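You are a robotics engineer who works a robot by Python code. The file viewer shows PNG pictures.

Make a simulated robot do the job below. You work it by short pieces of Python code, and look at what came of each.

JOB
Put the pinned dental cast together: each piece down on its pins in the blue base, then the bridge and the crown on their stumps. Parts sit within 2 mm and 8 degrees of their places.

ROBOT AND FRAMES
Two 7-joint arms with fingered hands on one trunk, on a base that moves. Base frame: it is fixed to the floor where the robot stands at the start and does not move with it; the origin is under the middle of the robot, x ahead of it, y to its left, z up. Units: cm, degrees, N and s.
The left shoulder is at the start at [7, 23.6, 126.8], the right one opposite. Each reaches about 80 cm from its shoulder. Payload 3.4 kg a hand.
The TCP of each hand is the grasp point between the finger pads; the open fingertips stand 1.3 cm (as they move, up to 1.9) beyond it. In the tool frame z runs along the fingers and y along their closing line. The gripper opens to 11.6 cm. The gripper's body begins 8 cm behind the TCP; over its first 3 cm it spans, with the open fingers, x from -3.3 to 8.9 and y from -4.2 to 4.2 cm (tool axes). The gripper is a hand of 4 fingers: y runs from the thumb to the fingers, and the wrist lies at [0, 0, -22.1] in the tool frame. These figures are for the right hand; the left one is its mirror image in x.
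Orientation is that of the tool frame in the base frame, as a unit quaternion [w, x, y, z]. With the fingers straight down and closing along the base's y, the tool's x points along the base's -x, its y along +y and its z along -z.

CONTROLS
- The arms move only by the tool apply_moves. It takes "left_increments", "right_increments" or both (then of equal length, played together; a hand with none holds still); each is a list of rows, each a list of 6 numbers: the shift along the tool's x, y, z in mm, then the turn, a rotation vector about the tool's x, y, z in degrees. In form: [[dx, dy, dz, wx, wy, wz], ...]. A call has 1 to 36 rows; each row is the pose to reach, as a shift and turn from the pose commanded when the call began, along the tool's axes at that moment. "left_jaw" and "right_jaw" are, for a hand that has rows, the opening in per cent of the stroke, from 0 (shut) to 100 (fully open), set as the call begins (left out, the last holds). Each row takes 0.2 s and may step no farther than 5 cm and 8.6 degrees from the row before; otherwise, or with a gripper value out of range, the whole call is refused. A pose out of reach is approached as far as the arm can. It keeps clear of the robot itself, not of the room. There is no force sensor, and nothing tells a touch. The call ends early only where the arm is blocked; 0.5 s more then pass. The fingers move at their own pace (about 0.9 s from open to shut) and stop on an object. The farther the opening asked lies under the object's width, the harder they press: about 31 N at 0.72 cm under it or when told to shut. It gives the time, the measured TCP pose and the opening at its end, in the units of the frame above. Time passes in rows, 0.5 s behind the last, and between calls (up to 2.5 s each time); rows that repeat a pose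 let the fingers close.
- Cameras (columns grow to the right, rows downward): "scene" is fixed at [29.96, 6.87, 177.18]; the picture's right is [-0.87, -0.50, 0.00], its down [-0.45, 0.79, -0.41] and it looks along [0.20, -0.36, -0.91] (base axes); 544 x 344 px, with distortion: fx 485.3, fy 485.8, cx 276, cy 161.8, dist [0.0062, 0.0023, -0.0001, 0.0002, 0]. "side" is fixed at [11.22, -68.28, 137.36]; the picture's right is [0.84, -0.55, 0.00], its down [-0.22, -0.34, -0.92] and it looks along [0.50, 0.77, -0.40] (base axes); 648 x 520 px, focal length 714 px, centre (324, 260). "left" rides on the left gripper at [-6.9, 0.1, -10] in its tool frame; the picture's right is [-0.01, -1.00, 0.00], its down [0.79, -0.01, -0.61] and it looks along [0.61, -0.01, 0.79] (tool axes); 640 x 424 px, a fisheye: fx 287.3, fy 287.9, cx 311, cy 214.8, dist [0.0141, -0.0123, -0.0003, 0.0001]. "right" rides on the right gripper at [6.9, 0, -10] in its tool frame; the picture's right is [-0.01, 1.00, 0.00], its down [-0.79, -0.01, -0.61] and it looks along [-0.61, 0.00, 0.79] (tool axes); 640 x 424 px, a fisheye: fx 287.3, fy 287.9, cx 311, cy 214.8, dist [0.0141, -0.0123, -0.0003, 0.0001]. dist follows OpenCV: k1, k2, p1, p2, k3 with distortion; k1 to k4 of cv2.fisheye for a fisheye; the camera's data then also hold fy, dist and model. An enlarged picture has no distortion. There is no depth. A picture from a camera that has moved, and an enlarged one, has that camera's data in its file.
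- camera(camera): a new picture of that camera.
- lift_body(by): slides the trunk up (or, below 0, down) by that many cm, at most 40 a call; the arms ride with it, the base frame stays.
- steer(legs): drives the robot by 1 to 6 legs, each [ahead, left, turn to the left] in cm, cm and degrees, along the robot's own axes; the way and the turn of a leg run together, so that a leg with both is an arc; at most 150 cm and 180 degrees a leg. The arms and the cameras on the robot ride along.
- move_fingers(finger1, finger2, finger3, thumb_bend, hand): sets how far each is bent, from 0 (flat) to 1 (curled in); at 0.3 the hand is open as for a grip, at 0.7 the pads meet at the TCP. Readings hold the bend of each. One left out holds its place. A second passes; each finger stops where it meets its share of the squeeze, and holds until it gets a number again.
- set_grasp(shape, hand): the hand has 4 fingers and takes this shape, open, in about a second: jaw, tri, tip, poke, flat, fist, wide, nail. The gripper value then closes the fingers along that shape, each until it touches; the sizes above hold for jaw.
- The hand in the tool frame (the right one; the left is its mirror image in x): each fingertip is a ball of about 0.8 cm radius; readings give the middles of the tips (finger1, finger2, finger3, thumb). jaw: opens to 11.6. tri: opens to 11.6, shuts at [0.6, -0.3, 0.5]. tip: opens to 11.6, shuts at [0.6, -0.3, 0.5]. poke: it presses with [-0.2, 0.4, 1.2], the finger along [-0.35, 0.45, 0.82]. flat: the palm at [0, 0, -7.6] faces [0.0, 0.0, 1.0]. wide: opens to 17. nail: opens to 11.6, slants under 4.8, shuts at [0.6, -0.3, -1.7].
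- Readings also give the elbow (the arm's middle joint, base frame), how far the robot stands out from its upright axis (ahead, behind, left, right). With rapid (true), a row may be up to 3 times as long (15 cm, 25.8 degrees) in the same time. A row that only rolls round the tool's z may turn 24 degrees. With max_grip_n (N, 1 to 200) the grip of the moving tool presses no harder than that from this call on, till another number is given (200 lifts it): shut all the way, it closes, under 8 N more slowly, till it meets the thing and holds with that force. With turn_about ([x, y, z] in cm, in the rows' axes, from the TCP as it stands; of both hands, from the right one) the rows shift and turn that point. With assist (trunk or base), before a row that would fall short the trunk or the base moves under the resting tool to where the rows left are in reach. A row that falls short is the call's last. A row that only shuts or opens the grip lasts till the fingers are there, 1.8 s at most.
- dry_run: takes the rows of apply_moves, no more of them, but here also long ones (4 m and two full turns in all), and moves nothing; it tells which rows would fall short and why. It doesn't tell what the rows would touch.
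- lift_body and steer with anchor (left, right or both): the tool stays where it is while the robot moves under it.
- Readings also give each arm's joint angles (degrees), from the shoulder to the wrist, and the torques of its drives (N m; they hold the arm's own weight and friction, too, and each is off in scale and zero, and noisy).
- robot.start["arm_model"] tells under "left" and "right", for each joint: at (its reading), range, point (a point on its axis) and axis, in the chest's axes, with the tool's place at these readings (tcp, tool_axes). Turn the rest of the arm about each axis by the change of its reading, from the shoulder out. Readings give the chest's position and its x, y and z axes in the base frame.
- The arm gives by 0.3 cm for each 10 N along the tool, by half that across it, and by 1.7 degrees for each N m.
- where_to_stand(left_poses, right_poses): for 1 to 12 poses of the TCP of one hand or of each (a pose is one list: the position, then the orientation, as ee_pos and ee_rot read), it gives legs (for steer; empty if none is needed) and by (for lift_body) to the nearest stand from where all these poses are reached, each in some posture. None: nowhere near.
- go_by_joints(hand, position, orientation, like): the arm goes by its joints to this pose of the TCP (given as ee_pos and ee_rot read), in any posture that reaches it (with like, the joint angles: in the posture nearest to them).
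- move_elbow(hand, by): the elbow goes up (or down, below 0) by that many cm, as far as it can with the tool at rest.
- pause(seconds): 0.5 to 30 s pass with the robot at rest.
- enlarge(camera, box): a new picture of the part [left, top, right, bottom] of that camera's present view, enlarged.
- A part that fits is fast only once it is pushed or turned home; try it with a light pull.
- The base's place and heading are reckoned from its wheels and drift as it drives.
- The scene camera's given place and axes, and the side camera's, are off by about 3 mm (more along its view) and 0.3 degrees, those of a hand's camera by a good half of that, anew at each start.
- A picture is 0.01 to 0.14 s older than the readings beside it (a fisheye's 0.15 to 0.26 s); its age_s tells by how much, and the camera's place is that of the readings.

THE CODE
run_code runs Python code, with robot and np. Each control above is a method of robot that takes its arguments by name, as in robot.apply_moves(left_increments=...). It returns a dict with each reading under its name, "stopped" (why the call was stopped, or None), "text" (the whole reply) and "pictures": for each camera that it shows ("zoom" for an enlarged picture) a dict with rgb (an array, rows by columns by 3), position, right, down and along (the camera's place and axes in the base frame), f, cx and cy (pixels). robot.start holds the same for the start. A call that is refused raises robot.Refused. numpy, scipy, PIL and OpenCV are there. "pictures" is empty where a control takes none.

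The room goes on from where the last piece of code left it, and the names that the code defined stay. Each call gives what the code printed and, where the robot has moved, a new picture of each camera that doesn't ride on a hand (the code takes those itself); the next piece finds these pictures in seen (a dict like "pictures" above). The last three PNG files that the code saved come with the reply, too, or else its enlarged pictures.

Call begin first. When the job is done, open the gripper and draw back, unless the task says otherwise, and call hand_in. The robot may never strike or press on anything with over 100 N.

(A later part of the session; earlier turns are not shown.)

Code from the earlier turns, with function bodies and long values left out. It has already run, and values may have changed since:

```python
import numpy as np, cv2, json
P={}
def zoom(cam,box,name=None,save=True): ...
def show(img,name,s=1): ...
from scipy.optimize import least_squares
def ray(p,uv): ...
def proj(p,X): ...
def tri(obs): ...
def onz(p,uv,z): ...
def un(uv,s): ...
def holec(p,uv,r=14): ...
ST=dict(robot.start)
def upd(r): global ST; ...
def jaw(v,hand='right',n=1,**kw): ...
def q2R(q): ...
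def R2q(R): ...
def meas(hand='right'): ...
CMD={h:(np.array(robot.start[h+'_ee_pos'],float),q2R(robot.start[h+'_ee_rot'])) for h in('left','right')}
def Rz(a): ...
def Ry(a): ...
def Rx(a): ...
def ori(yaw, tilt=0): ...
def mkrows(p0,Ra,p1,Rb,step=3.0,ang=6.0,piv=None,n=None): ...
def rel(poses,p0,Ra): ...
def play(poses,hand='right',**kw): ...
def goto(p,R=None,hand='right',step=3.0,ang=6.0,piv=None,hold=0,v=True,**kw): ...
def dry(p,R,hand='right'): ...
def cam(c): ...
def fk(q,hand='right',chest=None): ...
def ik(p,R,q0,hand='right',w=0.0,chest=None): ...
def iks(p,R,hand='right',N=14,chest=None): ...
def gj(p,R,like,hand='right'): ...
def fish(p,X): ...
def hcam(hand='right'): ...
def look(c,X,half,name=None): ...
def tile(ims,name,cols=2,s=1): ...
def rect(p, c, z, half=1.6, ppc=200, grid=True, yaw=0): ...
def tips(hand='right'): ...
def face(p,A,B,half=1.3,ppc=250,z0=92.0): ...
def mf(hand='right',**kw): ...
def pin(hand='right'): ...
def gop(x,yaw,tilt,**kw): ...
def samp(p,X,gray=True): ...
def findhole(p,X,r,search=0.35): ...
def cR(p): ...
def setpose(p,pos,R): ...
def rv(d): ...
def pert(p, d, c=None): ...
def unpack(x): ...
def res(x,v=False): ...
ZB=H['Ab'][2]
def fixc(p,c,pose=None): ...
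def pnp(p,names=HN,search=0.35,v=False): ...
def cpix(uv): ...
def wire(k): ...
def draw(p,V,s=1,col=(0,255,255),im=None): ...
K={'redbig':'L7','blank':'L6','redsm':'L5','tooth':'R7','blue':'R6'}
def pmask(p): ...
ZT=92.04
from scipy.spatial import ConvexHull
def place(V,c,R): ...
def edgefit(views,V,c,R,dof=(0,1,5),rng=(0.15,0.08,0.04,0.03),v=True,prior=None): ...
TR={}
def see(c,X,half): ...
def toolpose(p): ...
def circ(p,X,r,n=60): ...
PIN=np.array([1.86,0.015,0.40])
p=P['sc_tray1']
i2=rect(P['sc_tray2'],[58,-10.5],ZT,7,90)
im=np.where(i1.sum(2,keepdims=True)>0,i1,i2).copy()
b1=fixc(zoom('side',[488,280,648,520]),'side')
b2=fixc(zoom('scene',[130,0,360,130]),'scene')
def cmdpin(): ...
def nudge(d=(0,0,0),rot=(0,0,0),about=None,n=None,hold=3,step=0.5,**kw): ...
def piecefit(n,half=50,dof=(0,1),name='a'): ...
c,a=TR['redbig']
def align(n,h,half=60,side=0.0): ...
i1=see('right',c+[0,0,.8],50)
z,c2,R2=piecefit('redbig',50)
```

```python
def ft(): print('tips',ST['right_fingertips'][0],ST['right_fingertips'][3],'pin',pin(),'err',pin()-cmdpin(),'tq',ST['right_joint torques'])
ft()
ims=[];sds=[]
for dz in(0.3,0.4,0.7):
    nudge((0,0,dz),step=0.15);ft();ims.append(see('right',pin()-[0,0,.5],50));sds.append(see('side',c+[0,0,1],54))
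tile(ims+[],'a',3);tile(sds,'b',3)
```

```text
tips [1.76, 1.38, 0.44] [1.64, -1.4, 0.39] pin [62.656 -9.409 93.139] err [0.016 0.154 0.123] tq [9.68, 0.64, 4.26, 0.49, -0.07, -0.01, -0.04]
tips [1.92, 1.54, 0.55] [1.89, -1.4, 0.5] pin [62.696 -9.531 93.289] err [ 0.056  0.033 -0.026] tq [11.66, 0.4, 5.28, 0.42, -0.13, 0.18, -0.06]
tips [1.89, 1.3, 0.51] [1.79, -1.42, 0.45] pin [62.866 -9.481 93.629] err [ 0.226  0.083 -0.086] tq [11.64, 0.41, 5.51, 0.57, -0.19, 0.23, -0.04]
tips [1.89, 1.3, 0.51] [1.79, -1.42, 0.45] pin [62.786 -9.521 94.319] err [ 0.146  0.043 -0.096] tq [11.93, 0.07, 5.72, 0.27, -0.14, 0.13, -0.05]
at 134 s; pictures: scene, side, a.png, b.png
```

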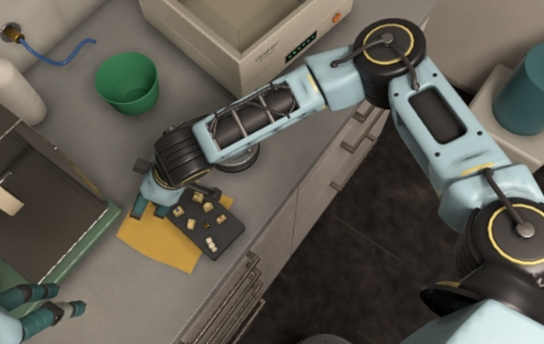

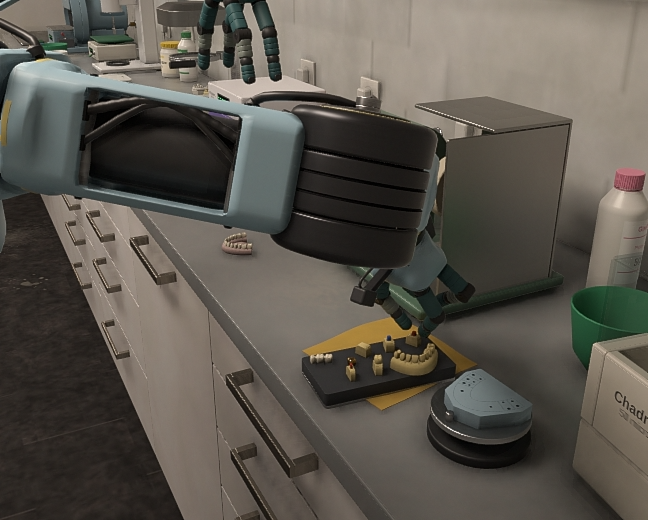

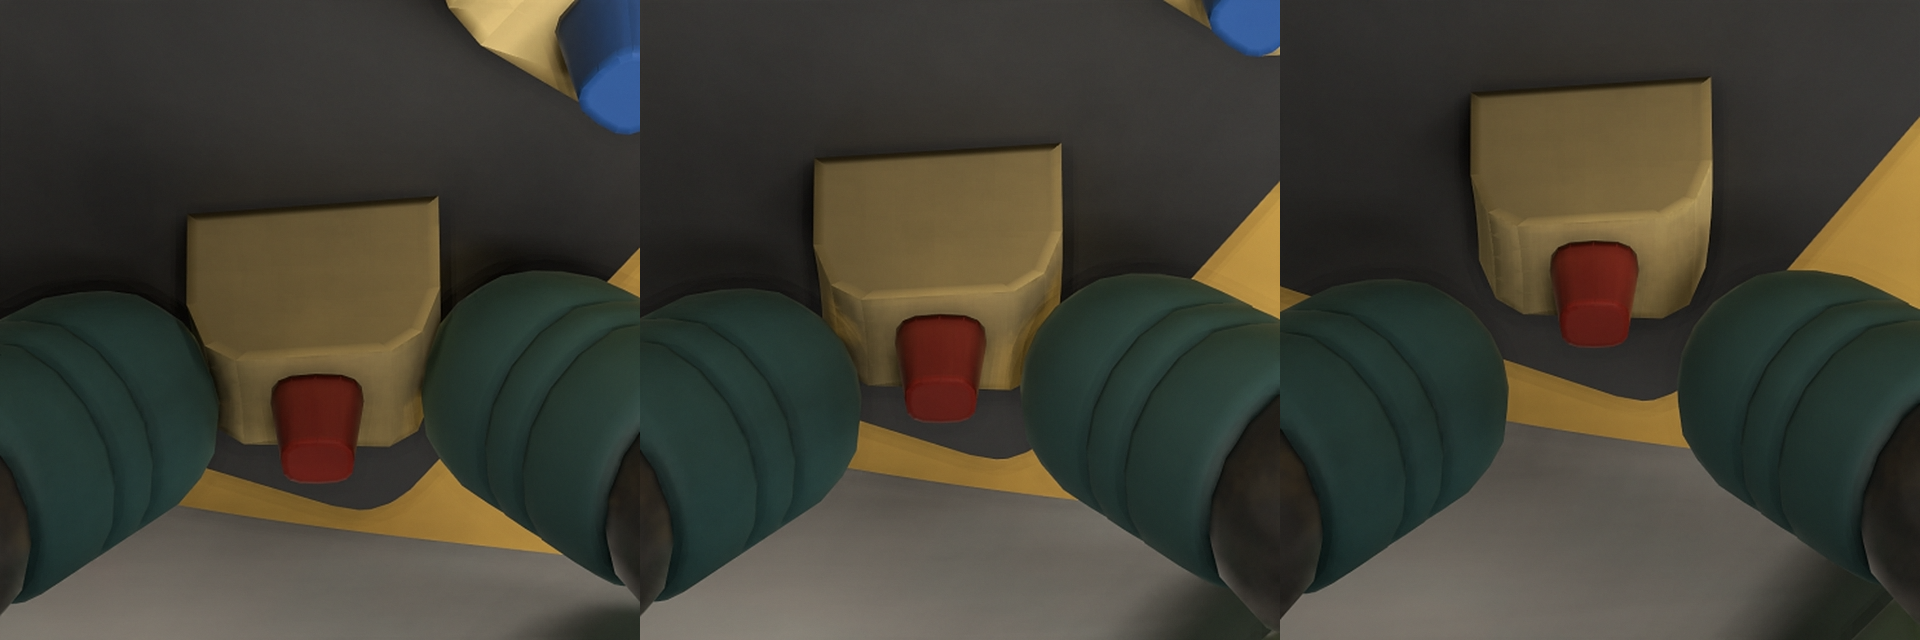

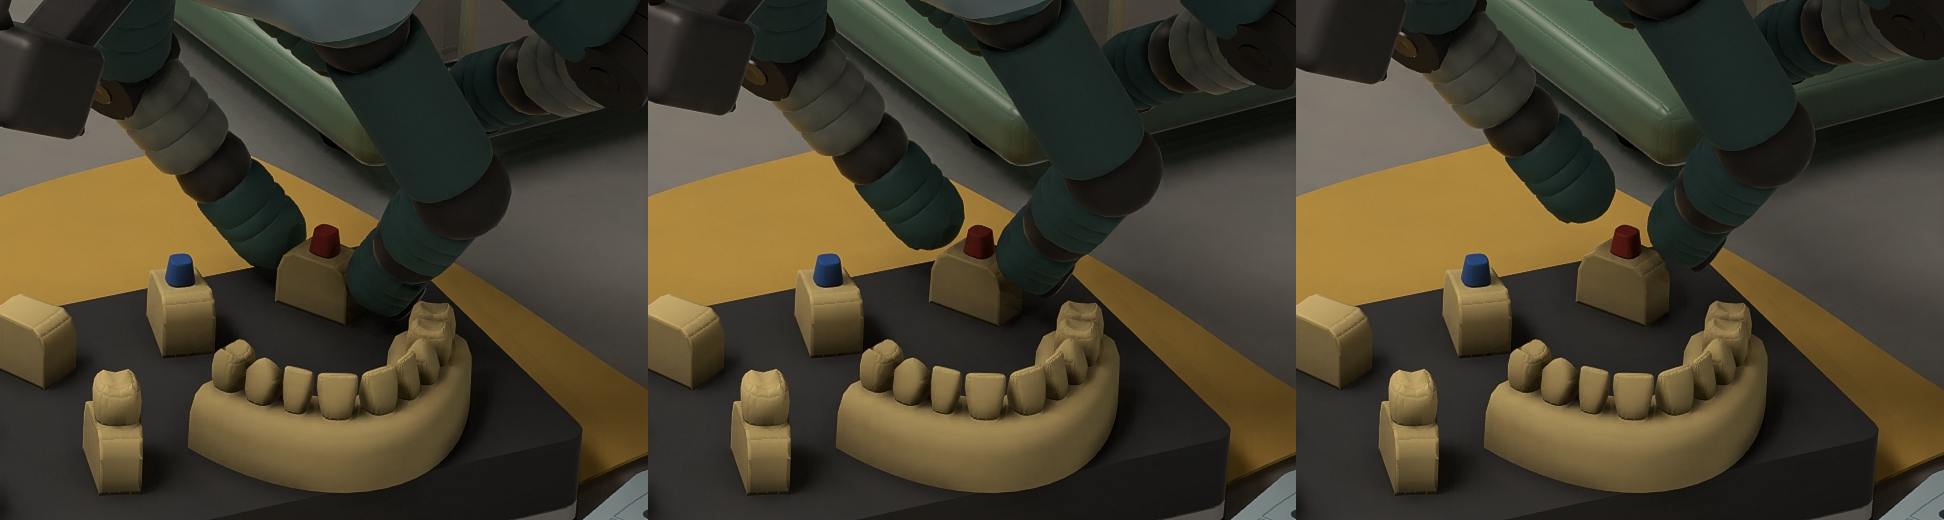

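```python
def balls(z,guess_y):
    # centres of the two fingertip outlines in the tool frame (at the nominal range), from their silhouettes
    tp,tR=toolpose(z);im=cv2.GaussianBlur(z['rgb'].astype(np.float32),(0,0),0.8);out=[]
    t=(im[...,1]-im[...,0])/(im.sum(2)+20)
    for sg in(1,-1):
        X=tp+tR@[PIN[0],sg*guess_y,PIN[2]];u=proj(z,X);ppc=z['f']/((X-z['position'])@z['along'])
        for it in range(3):
            th=np.radians(np.linspace(-25,100,40));D=np.stack([-sg*np.cos(th),-np.sin(th)],-1);rr=np.arange(0.5*ppc,1.15*ppc,0.5)
            q=(u+D[:,None]*rr[None,:,None]).astype(np.float32);g=cv2.remap(t,q[...,0],q[...,1],cv2.INTER_LINEAR)
            e=rr[np.argmax(g[:,:-4]-g[:,4:],1)+2];pts=u+D*e[:,None]
            u=least_squares(lambda c:np.linalg.norm(pts-c,axis=1)-0.8*ppc,u,loss='cauchy',f_scale=2).x
        o,d=ray(z,u);Xb=o+d*((X-o)@z['along'])/(d@z['along']);out.append(tR.T@(Xb-tp))
    return np.array(out)
nudge((0,0,5),step=2);mf(finger1=0.64,thumb_bend=0.64)
for tilt in(25,8):
    gop([60,-25.6,ZB+3],0,tilt,v=False);gop([60,-25.6,ZB+1.35],0,tilt,hold=3,step=0.6)
    for k in range(8):
        z,det=pnp(see('right',pin()-[0,0,.7],90));tp,tR=toolpose(z);b=balls(z,1.68)
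        print(tilt,'cmd',round(cmdpin()[2]-ZB,3),'true h',round((tp+tR@PIN)[2]-ZB,3),'read',round(pin()[2]-ZB,3),len(det),b[0],b[1],ST['right_joint torques'])
        if k==0: b0=b
        if np.abs(b-b0).max()>0.05: break
        nudge((0,0,-0.06))
    show(z,'a' if tilt==25 else 'b');nudge((0,0,1.5))
```

```text
{'finger1': 0.64, 'thumb_bend': 0.64} w 1.85 [[1.9, 1.66, 0.48], [-1.85, 1.91, -1.7], [-1.83, -1.93, -1.62], [1.83, -1.69, 0.39]] [0.64, 0.67, 0.67, 0.63]
right at [ 61.6  -25.75  97.67] err [ 0.083 -0.135 -0.055] [-0.074 -0.07   0.336] q [80.0, 70.9, -96.2, 105.7, 65.1, -56.2, -47.2]
25 cmd 1.35 true h 1.39 read 1.294 10 [1.85  1.716 0.393] [ 1.822 -1.659  0.371] [8.89, 1.46, 5.56, 0.19, -0.16, 0.25, -0.04]
25 cmd 1.29 true h 1.294 read 1.294 10 [1.849 1.716 0.392] [ 1.823 -1.658  0.372] [8.93, 0.84, 5.56, 0.32, -0.21, 0.22, -0.04]
25 cmd 1.23 true h 1.284 read 1.294 10 [1.847 1.717 0.39 ] [ 1.823 -1.659  0.372] [9.14, 1.27, 5.57, 0.2, -0.19, 0.21, -0.05]
25 cmd 1.17 true h 1.187 read 1.224 10 [1.844 1.715 0.388] [ 1.821 -1.658  0.371] [9.25, 0.72, 5.68, 0.12, -0.12, 0.21, -0.08]
25 cmd 1.11 true h 1.106 read 1.094 10 [1.845 1.717 0.389] [ 1.82  -1.658  0.37 ] [8.97, 1.43, 5.57, 0.3, -0.18, 0.22, -0.05]
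25 cmd 1.05 true h 1.106 read 1.084 10 [1.845 1.716 0.389] [ 1.82  -1.659  0.37 ] [9.09, 1.1, 5.56, 0.34, -0.19, 0.22, -0.04]
25 cmd 0.99 true h 1.065 read 1.034 10 [1.842 1.724 0.386] [ 1.822 -1.658  0.371] [8.34, 1.64, 4.75, 0.24, -0.1, -0.06, -0.07]
25 cmd 0.93 true h 1.066 read 1.044 10 [1.845 1.7   0.388] [ 1.821 -1.658  0.37 ] [8.37, 1.4, 4.74, 0.12, -0.18, -0.04, -0.07]
right at [ 61.82 -25.58  97.33] err [0.034 0.035 0.099] [-0.205 -0.147 -0.359] q [84.3, 59.7, -97.2, 89.1, 82.8, -70.8, -58.7]
8 cmd 1.35 true h 1.366 read 1.444 9 [1.852 1.715 0.394] [ 1.855 -1.679  0.396] [10.99, 0.84, 5.41, 0.07, -0.06, 0.05, -0.04]
8 cmd 1.29 true h 1.367 read 1.454 9 [1.853 1.718 0.395] [ 1.855 -1.678  0.396] [10.91, 0.51, 5.42, -0.07, -0.06, 0.01, -0.04]
8 cmd 1.23 true h 1.27 read 1.224 8 [1.853 1.717 0.395] [ 1.856 -1.679  0.397] [11.01, 0.67, 5.47, -0.06, -0.04, 0.04, -0.04]
8 cmd 1.17 true h 1.175 read 1.134 9 [1.853 1.718 0.395] [ 1.856 -1.679  0.397] [10.98, 0.46, 5.44, 0.03, -0.07, 0.05, -0.04]
8 cmd 1.11 true h 1.087 read 1.254 8 [1.853 1.719 0.395] [ 1.856 -1.68   0.397] [10.88, 0.66, 5.42, -0.1, -0.05, 0.04, -0.04]
8 cmd 1.05 true h 1.083 read 1.264 8 [1.855 1.721 0.396] [ 1.856 -1.679  0.397] [11.08, 0.51, 5.43, -0.05, -0.04, 0.09, -0.05]
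8 cmd 0.99 true h 1.019 read 1.038 8 [1.855 1.713 0.397] [ 1.856 -1.679  0.397] [10.85, 0.04, 5.29, -0.18, -0.05, 0.05, -0.06]
8 cmd 0.93 true h 1.052 read 1.048 8 [1.869 1.673 0.407] [ 1.855 -1.679  0.396] [9.42, 0.31, 4.4, -0.3, -0.12, -0.07, -0.06]
at 160 s; pictures: scene, side, a.png, b.png
```

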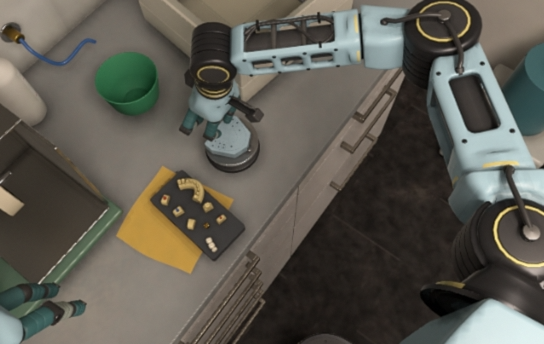

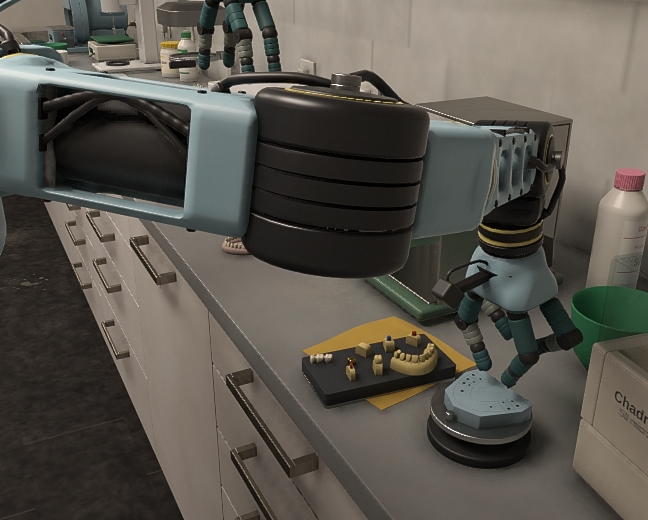

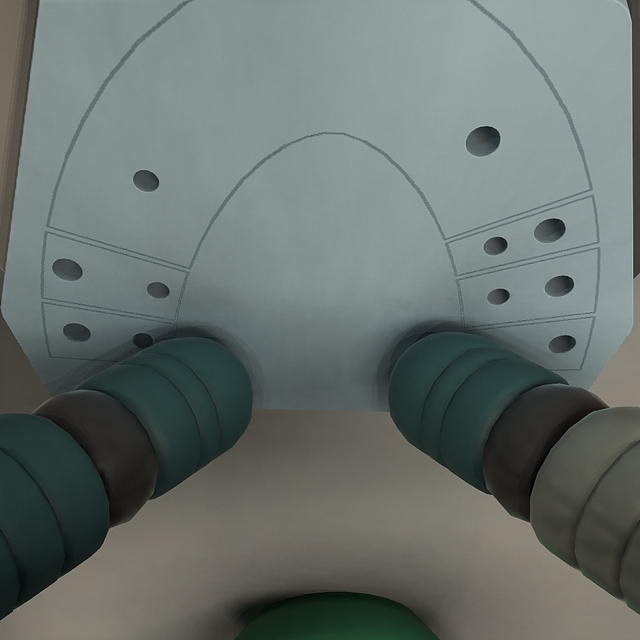

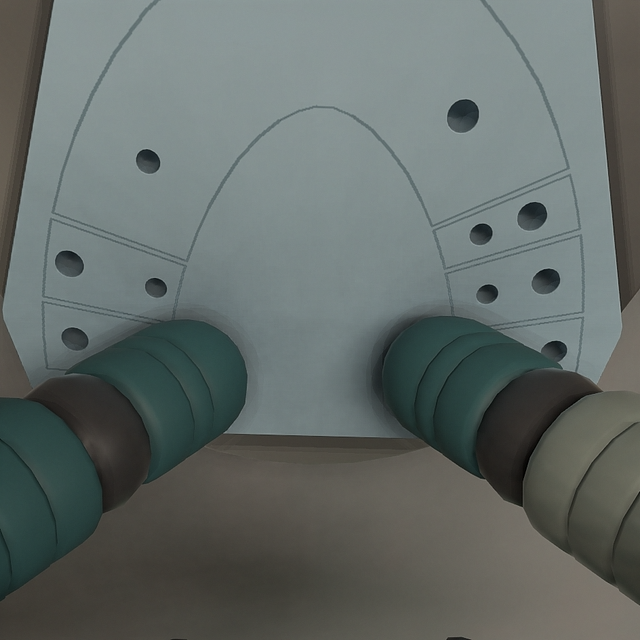

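```python
def edgeobs(p,Vw,rr,thr=4):
    uv=proj(p,Vw);hv=ConvexHull(uv).vertices;cen=uv.mean(0);obs=[];hh,ww=p['rgb'].shape[:2]
    ppc=p['f']/((Vw.mean(0)-p['position'])@p['along']);im=cv2.GaussianBlur(p['rgb'].astype(np.float32),(0,0),0.8)
    for a,b in zip(hv,np.roll(hv,-1)):
        L=np.linalg.norm(uv[b]-uv[a]);nn=(uv[b]-uv[a])[::-1]*[1,-1]/L
        if nn@(uv[a]-cen)<0: nn=-nn
        m=int(L/ppc/0.06)
        for t in (np.arange(m)+.5)/max(m,1):
            X=Vw[a]*(1-t)+Vw[b]*t;u=proj(p,X);ss=np.arange(-rr*ppc-1,rr*ppc+1.01,0.25)
            if not(rr*ppc+3<u[0]<ww-rr*ppc-3 and rr*ppc+3<u[1]<hh-rr*ppc-3): continue
            q=(u+ss[:,None]*nn).astype(np.float32)[None];g=cv2.remap(im,q[...,0],q[...,1],cv2.INTER_CUBIC)[0];y=g[:,0]-g[:,2]
            dy=-(y[4:]-y[:-4]);i=np.argmax(dy)
            if dy[i]>thr and 0<i<len(dy)-1 and g[-1,1]-g[-1,0]<4: obs.append((X,u+ss[i+2]*nn,nn/ppc))
    return obs
ONTRAY=['redbig','blue','blank','tooth','redsm']
def regtray(p,names=None,v=True):
    names=ONTRAY if names is None else names;p0=p;c=pin();d=np.zeros(6)
    for rr in(0.25,0.12,0.05,0.03):
        obs=sum([edgeobs(p,place(wire(K[n]),TR[n][0],Rz(TR[n][1])).reshape(-1,3),rr) for n in names],[])
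        X,U,N=[np.array(a) for a in zip(*obs)];sg=rr/3
        def f(d):
            e=((proj(pert(p0,d,c),X)-U)*N).sum(1)/sg;return np.r_[np.sign(e)*np.sqrt(np.log1p(e*e))*0.35,d/[.08,.08,.08,.12,.12,.12]]
        d=least_squares(f,d,x_scale=[.1]*3+[.2]*3).x;p=pert(p0,d,c)
    if v: print('regtray n',len(X),'med',np.median(np.abs(((proj(p,X)-U)*N).sum(1))).round(4),d)
    return p
def truepin(p): tp,tR=toolpose(p);return tp+tR@PIN
def refit(n):
    c,a=TR[n];vs=[see('side',c+[0,0,1],54),see('scene',c+[0,0,1],45)]
    c2,R=edgefit(vs,wire(K[n]),c,Rz(a),dof=(0,1,2,5));TR[n]=(c2,np.degrees(np.arctan2(R[1,0],R[0,0])))
def align(n,h,side=0.0,tol=0.04,it=4,half=110):
    c,a=TR[n]
    for k in range(it):
        z=regtray(see('right',c+[0,0,.8]-1.5*ori(a-90,0)[:,0]*0,half),v=False);d=Rz(a).T@(truepin(z)-c)
        print('pinch in piece frame',d,'tq6',ST['right_joint torques'][5]);e=np.array([0,side,h])-d
        if np.abs(e).max()<tol or k==it-1: break
        nudge(Rz(a)@e)
    return z
gop([58,-24,103],0,20,v=False);refit('redbig')
c,a=TR['redbig'];mf(finger1=0.62,thumb_bend=0.62)
gop(c+[0,0,6],a-90,20,v=False);gop(c+[0,0,2.2],a-90,20,hold=3,step=1.5)
z=align('redbig',2.2,it=2);nudge((0,0,-0.9));z=align('redbig',1.12)
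im=None
for n in ONTRAY: im=draw(z,place(wire(K[n]),TR[n][0],Rz(TR[n][1])),2,im=im)
show(im,'a')
```

```text
fit n 194 med 0.0116 bias -0.0031 [62.704 -9.512 92.054] [106.133   0.      0.   ]
{'finger1': 0.62, 'thumb_bend': 0.62} w 2.37 [[1.95, 1.87, 0.51], [-1.85, 1.91, -1.7], [-1.83, -1.93, -1.62], [1.89, -2.01, 0.45]] [0.62, 0.67, 0.67, 0.62]
right at [64.36 -8.93 95.24] err [ 0.104  0.149 -0.026] [ 0.056 -0.001  0.104] q [80.3, 44.0, -97.8, 94.7, 68.2, -60.3, -49.0]
pinch in piece frame [ 0.163 -0.037  2.169] tq6 0.19
pinch in piece frame [-0.042 -0.049  2.178] tq6 0.1
pinch in piece frame [-0.03  -0.005  1.339] tq6 0.17
pinch in piece frame [ 0.016 -0.06   1.105] tq6 0.17
pinch in piece frame [ 0.005 -0.034  1.082] tq6 0.18
at 169 s; pictures: scene, side, a.png
```

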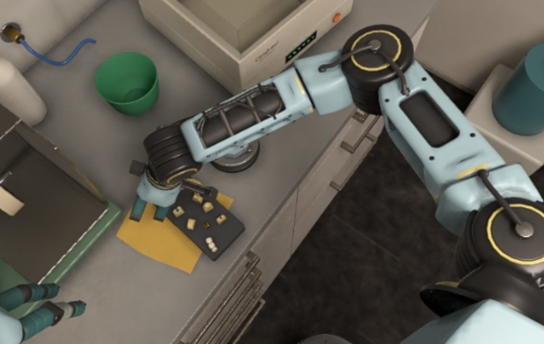

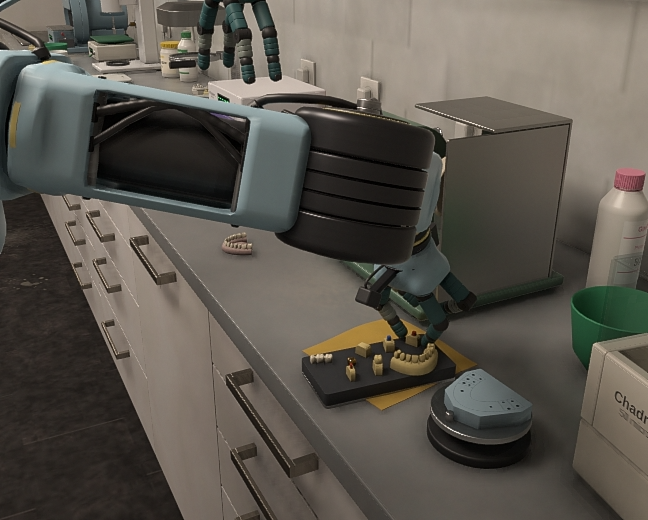

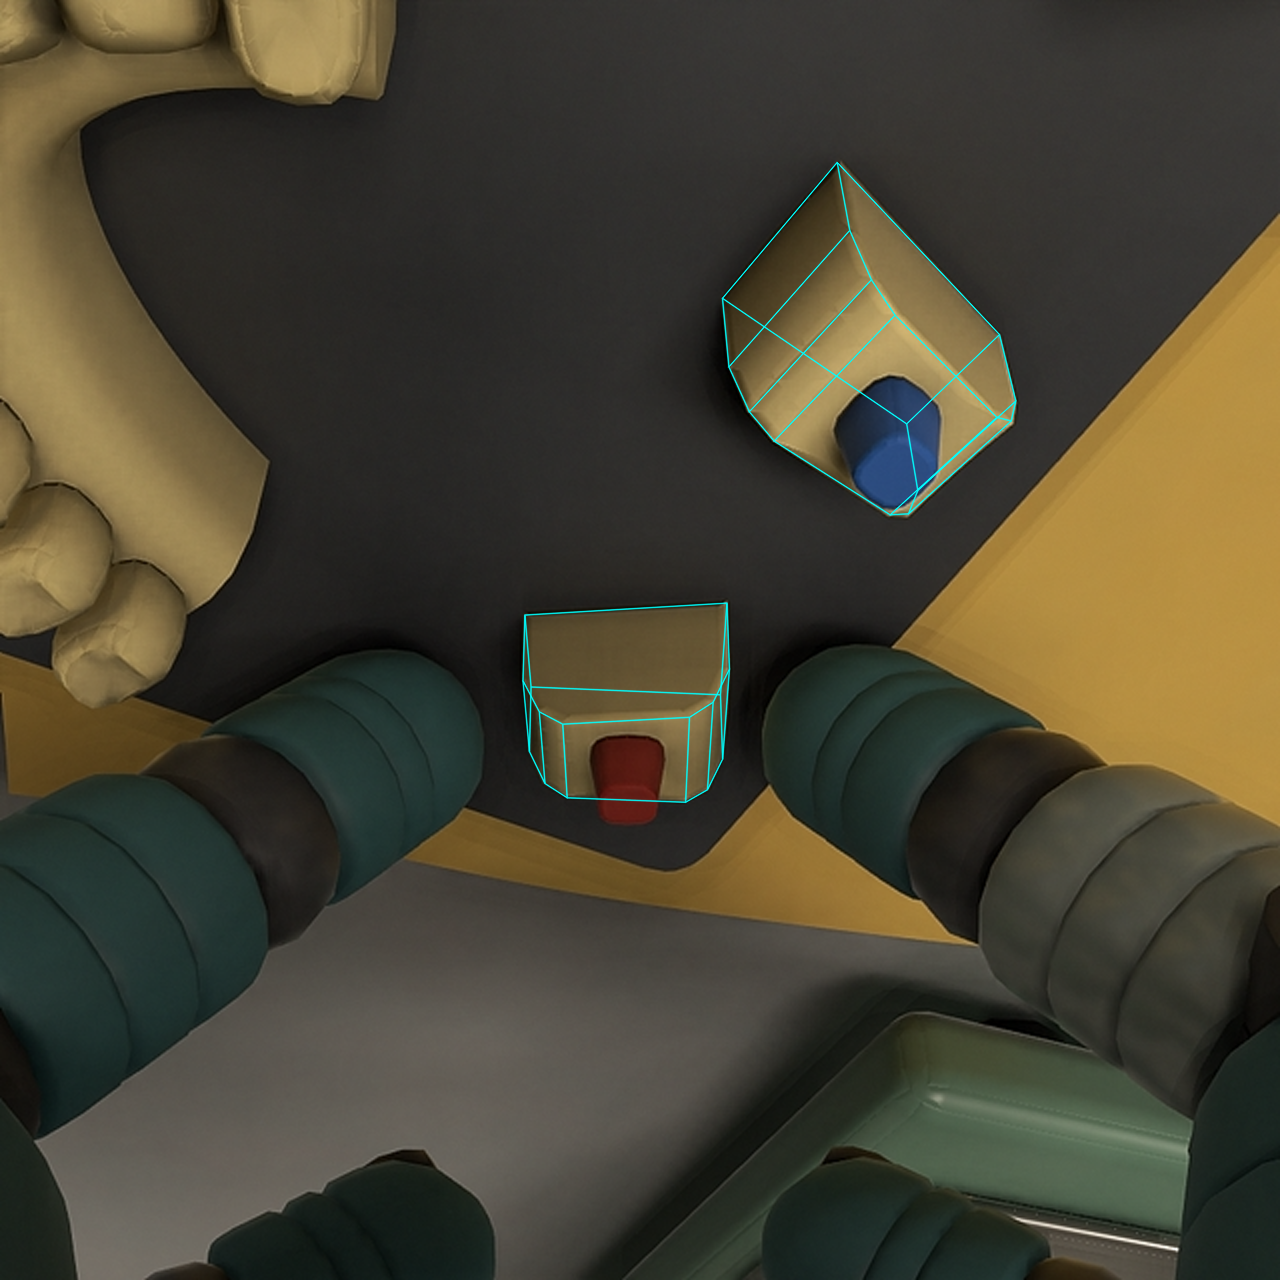

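```python
def grip(n): upd(robot.apply_moves(right_increments=[[0]*6],max_grip_n=n))
grip(20);ims=[]
for b in(0.638,0.652,0.668,0.685):
    mf(finger1=b,thumb_bend=b);z=see('right',pin()-[0,0,.2],55);ims.append(z);ft()
tile(ims,'a');show(see('side',c+[0,0,1],54),'b',1.5)
```

```text
{'finger1': 0.638, 'thumb_bend': 0.638} w 2.1 [[1.88, 1.77, 0.5], [-1.85, 1.91, -1.7], [-1.83, -1.93, -1.62], [1.86, -1.84, 0.44]] [0.63, 0.67, 0.67, 0.64]
tips [1.88, 1.77, 0.5] [1.86, -1.84, 0.44] pin [62.719 -9.575 93.238] err [0.071 0.108 0.057] tq [12.07, 0.4, 5.48, 0.43, -0.16, 0.17, -0.04]
{'finger1': 0.652, 'thumb_bend': 0.652} w 1.64 [[1.95, 1.72, 0.5], [-1.85, 1.91, -1.7], [-1.83, -1.93, -1.62], [1.93, -1.45, 0.49]] [0.65, 0.67, 0.67, 0.66]
tips [1.95, 1.72, 0.5] [1.93, -1.45, 0.49] pin [62.719 -9.565 93.238] err [0.071 0.118 0.057] tq [11.96, 0.27, 5.51, 0.38, -0.15, 0.16, -0.04]
{'finger1': 0.668, 'thumb_bend': 0.668} w 1.26 [[1.92, 1.37, 0.4], [-1.85, 1.91, -1.7], [-1.83, -1.93, -1.62], [1.87, -1.36, 0.6]] [0.66, 0.67, 0.67, 0.66]
tips [1.92, 1.37, 0.4] [1.87, -1.36, 0.6] pin [62.719 -9.575 93.228] err [0.071 0.108 0.047] tq [12.05, 0.5, 5.53, 0.45, -0.15, 0.17, -0.03]
{'finger1': 0.685, 'thumb_bend': 0.685} w 1.15 [[1.91, 1.59, 0.68], [-1.85, 1.91, -1.7], [-1.83, -1.93, -1.62], [1.82, -1.01, 0.42]] [0.64, 0.67, 0.67, 0.68]
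tips [1.91, 1.59, 0.68] [1.82, -1.01, 0.42] pin [62.829 -9.505 93.288] err [0.181 0.178 0.107] tq [10.64, 0.48, 4.57, 0.86, 0.03, 0.15, -0.01]
at 173 s; pictures: scene, side, a.png, b.png
```

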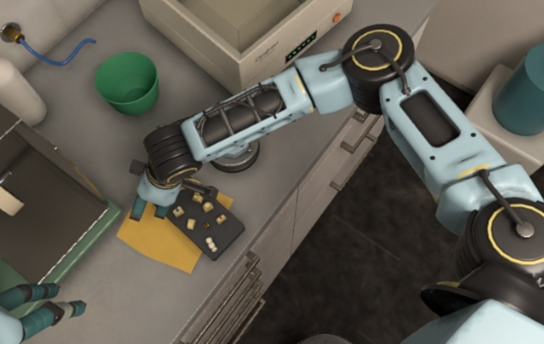

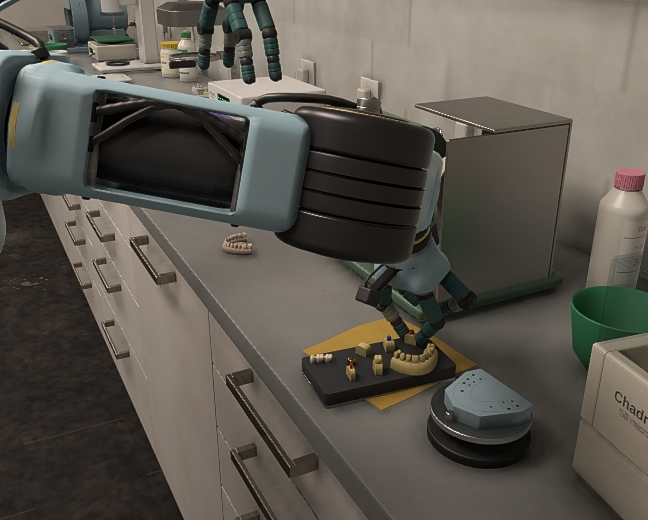

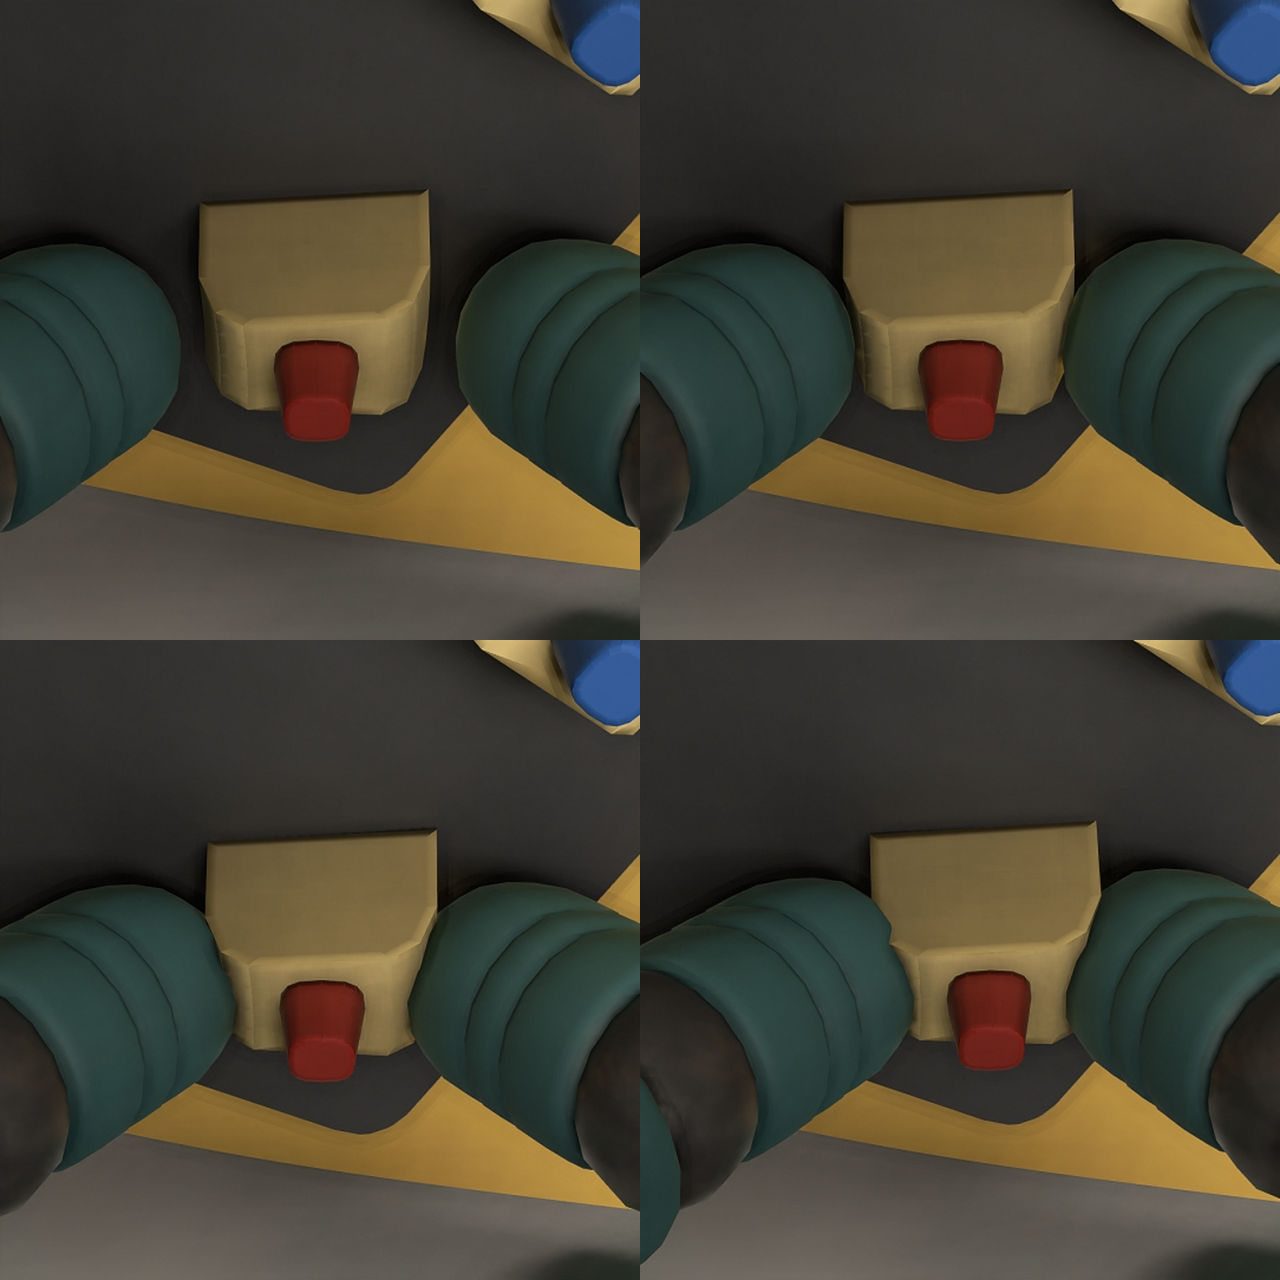

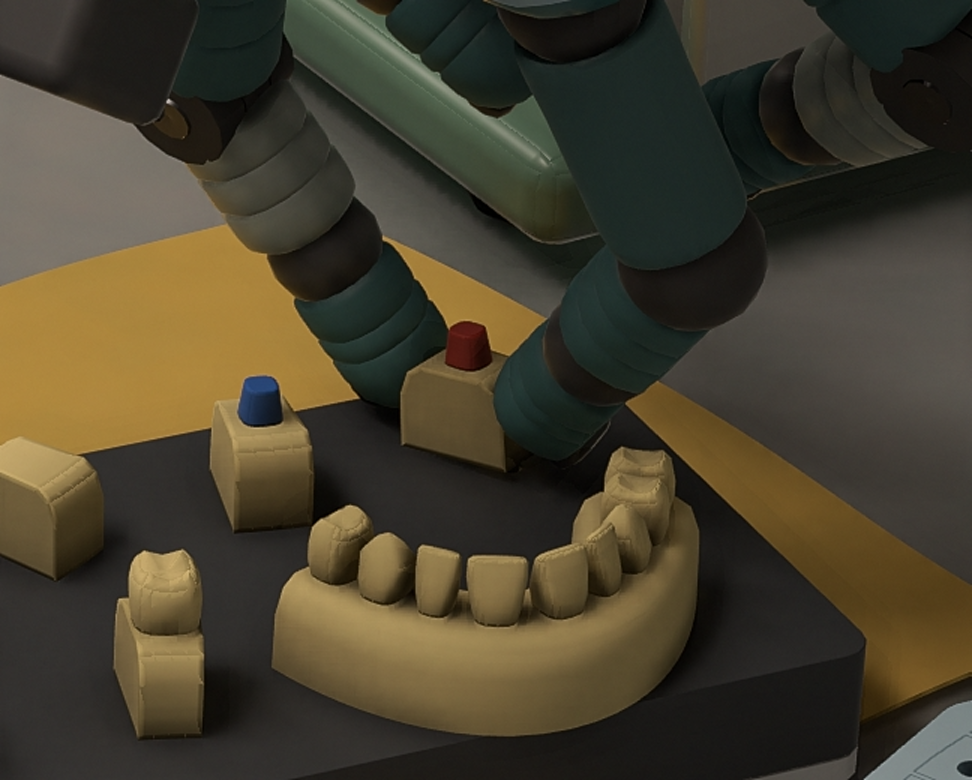

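```python
ims=[];sds=[]
mf(thumb_bend=0.668);ft();ims.append(see('right',pin()-[0,0,.2],55));sds.append(see('side',c+[0,0,1],54))
mf(finger1=0.68);ft();ims.append(see('right',pin()-[0,0,.2],55));sds.append(see('side',c+[0,0,1],54))
nudge((0,0,0.35),step=0.1);ft();ims.append(see('right',pin()-[0,0,.2],55));sds.append(see('side',c+[0,0,1],54))
tile(ims,'a',3);tile(sds,'b',3)
```

```text
{'thumb_bend': 0.668} w 1.56 [[1.91, 1.59, 0.68], [-1.85, 1.91, -1.7], [-1.83, -1.93, -1.62], [1.79, -1.53, 0.27]] [0.64, 0.67, 0.67, 0.64]
tips [1.91, 1.59, 0.68] [1.79, -1.53, 0.27] pin [62.808 -9.452 93.237] err [0.16  0.231 0.057] tq [10.67, 0.96, 4.32, 0.43, -0.03, -0.1, -0.06]
{'finger1': 0.68} w 1.31 [[1.91, 1.43, 0.65], [-1.85, 1.91, -1.7], [-1.83, -1.93, -1.62], [1.85, -1.32, 0.29]] [0.65, 0.67, 0.67, 0.65]
tips [1.91, 1.43, 0.65] [1.85, -1.32, 0.29] pin [62.799 -9.635 93.168] err [ 0.151  0.048 -0.013] tq [11.73, 0.77, 5.4, 0.55, -0.19, 0.19, -0.04]
tips [1.91, 1.43, 0.65] [1.85, -1.32, 0.29] pin [62.639 -9.575 93.598] err [-0.009  0.108  0.067] tq [12.06, 0.7, 5.47, 0.23, -0.19, 0.11, -0.05]
at 177 s; pictures: scene, side, a.png, b.png
```

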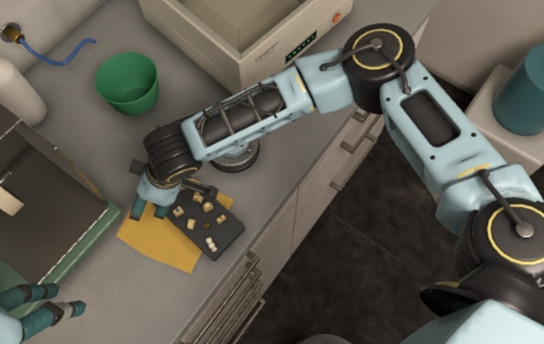

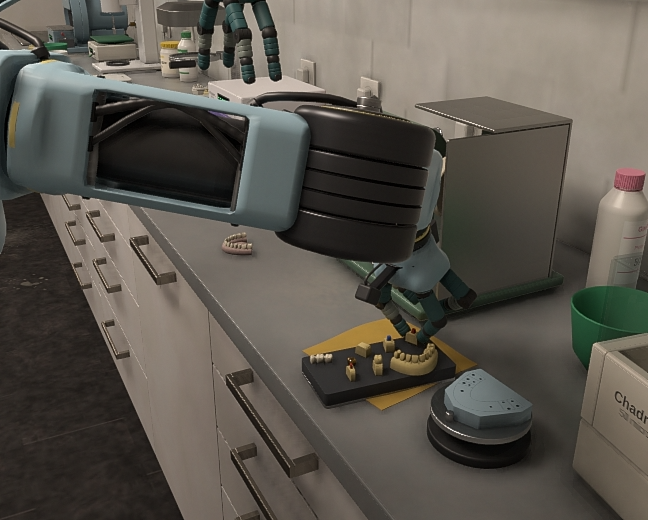

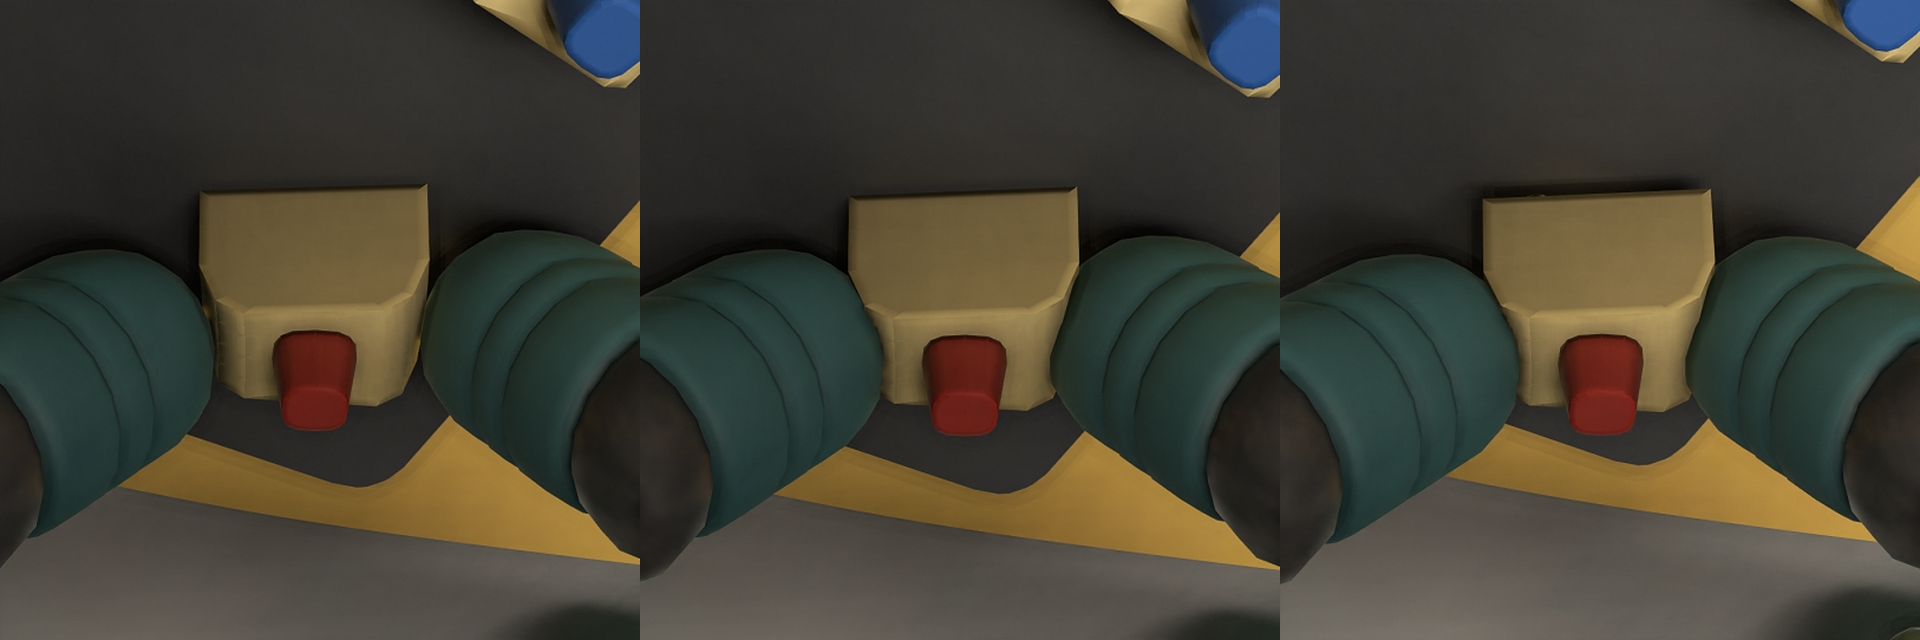

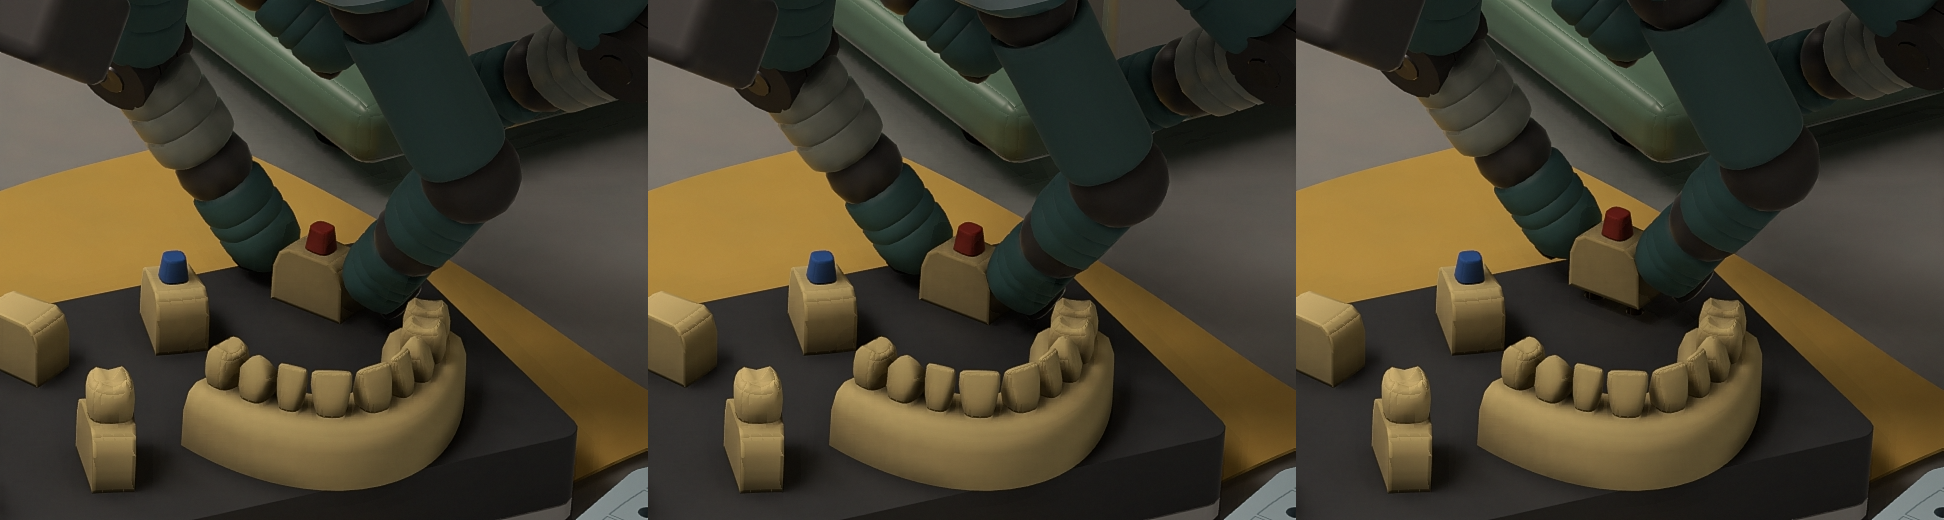

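```python
ims=[];sds=[]
for dz in(0.6,1.2):
    nudge((0,0,dz),step=0.15);ft();ims.append(see('right',pin()-[0,0,.8],55));sds.append(see('side',pin()-[0,0,1],54))
tile(ims,'a',2);show(sds[1],'b',2)
```

```text
tips [1.91, 1.43, 0.65] [1.85, -1.32, 0.29] pin [62.699 -9.585 94.238] err [0.051 0.098 0.107] tq [12.53, 0.89, 5.54, 0.56, -0.21, 0.1, -0.01]
tips [1.91, 1.43, 0.65] [1.85, -1.32, 0.29] pin [62.649 -9.505 95.448] err [0.001 0.178 0.117] tq [12.3, 0.66, 5.63, 0.44, -0.15, 0.14, -0.05]
at 181 s; pictures: scene, side, a.png, b.png
```

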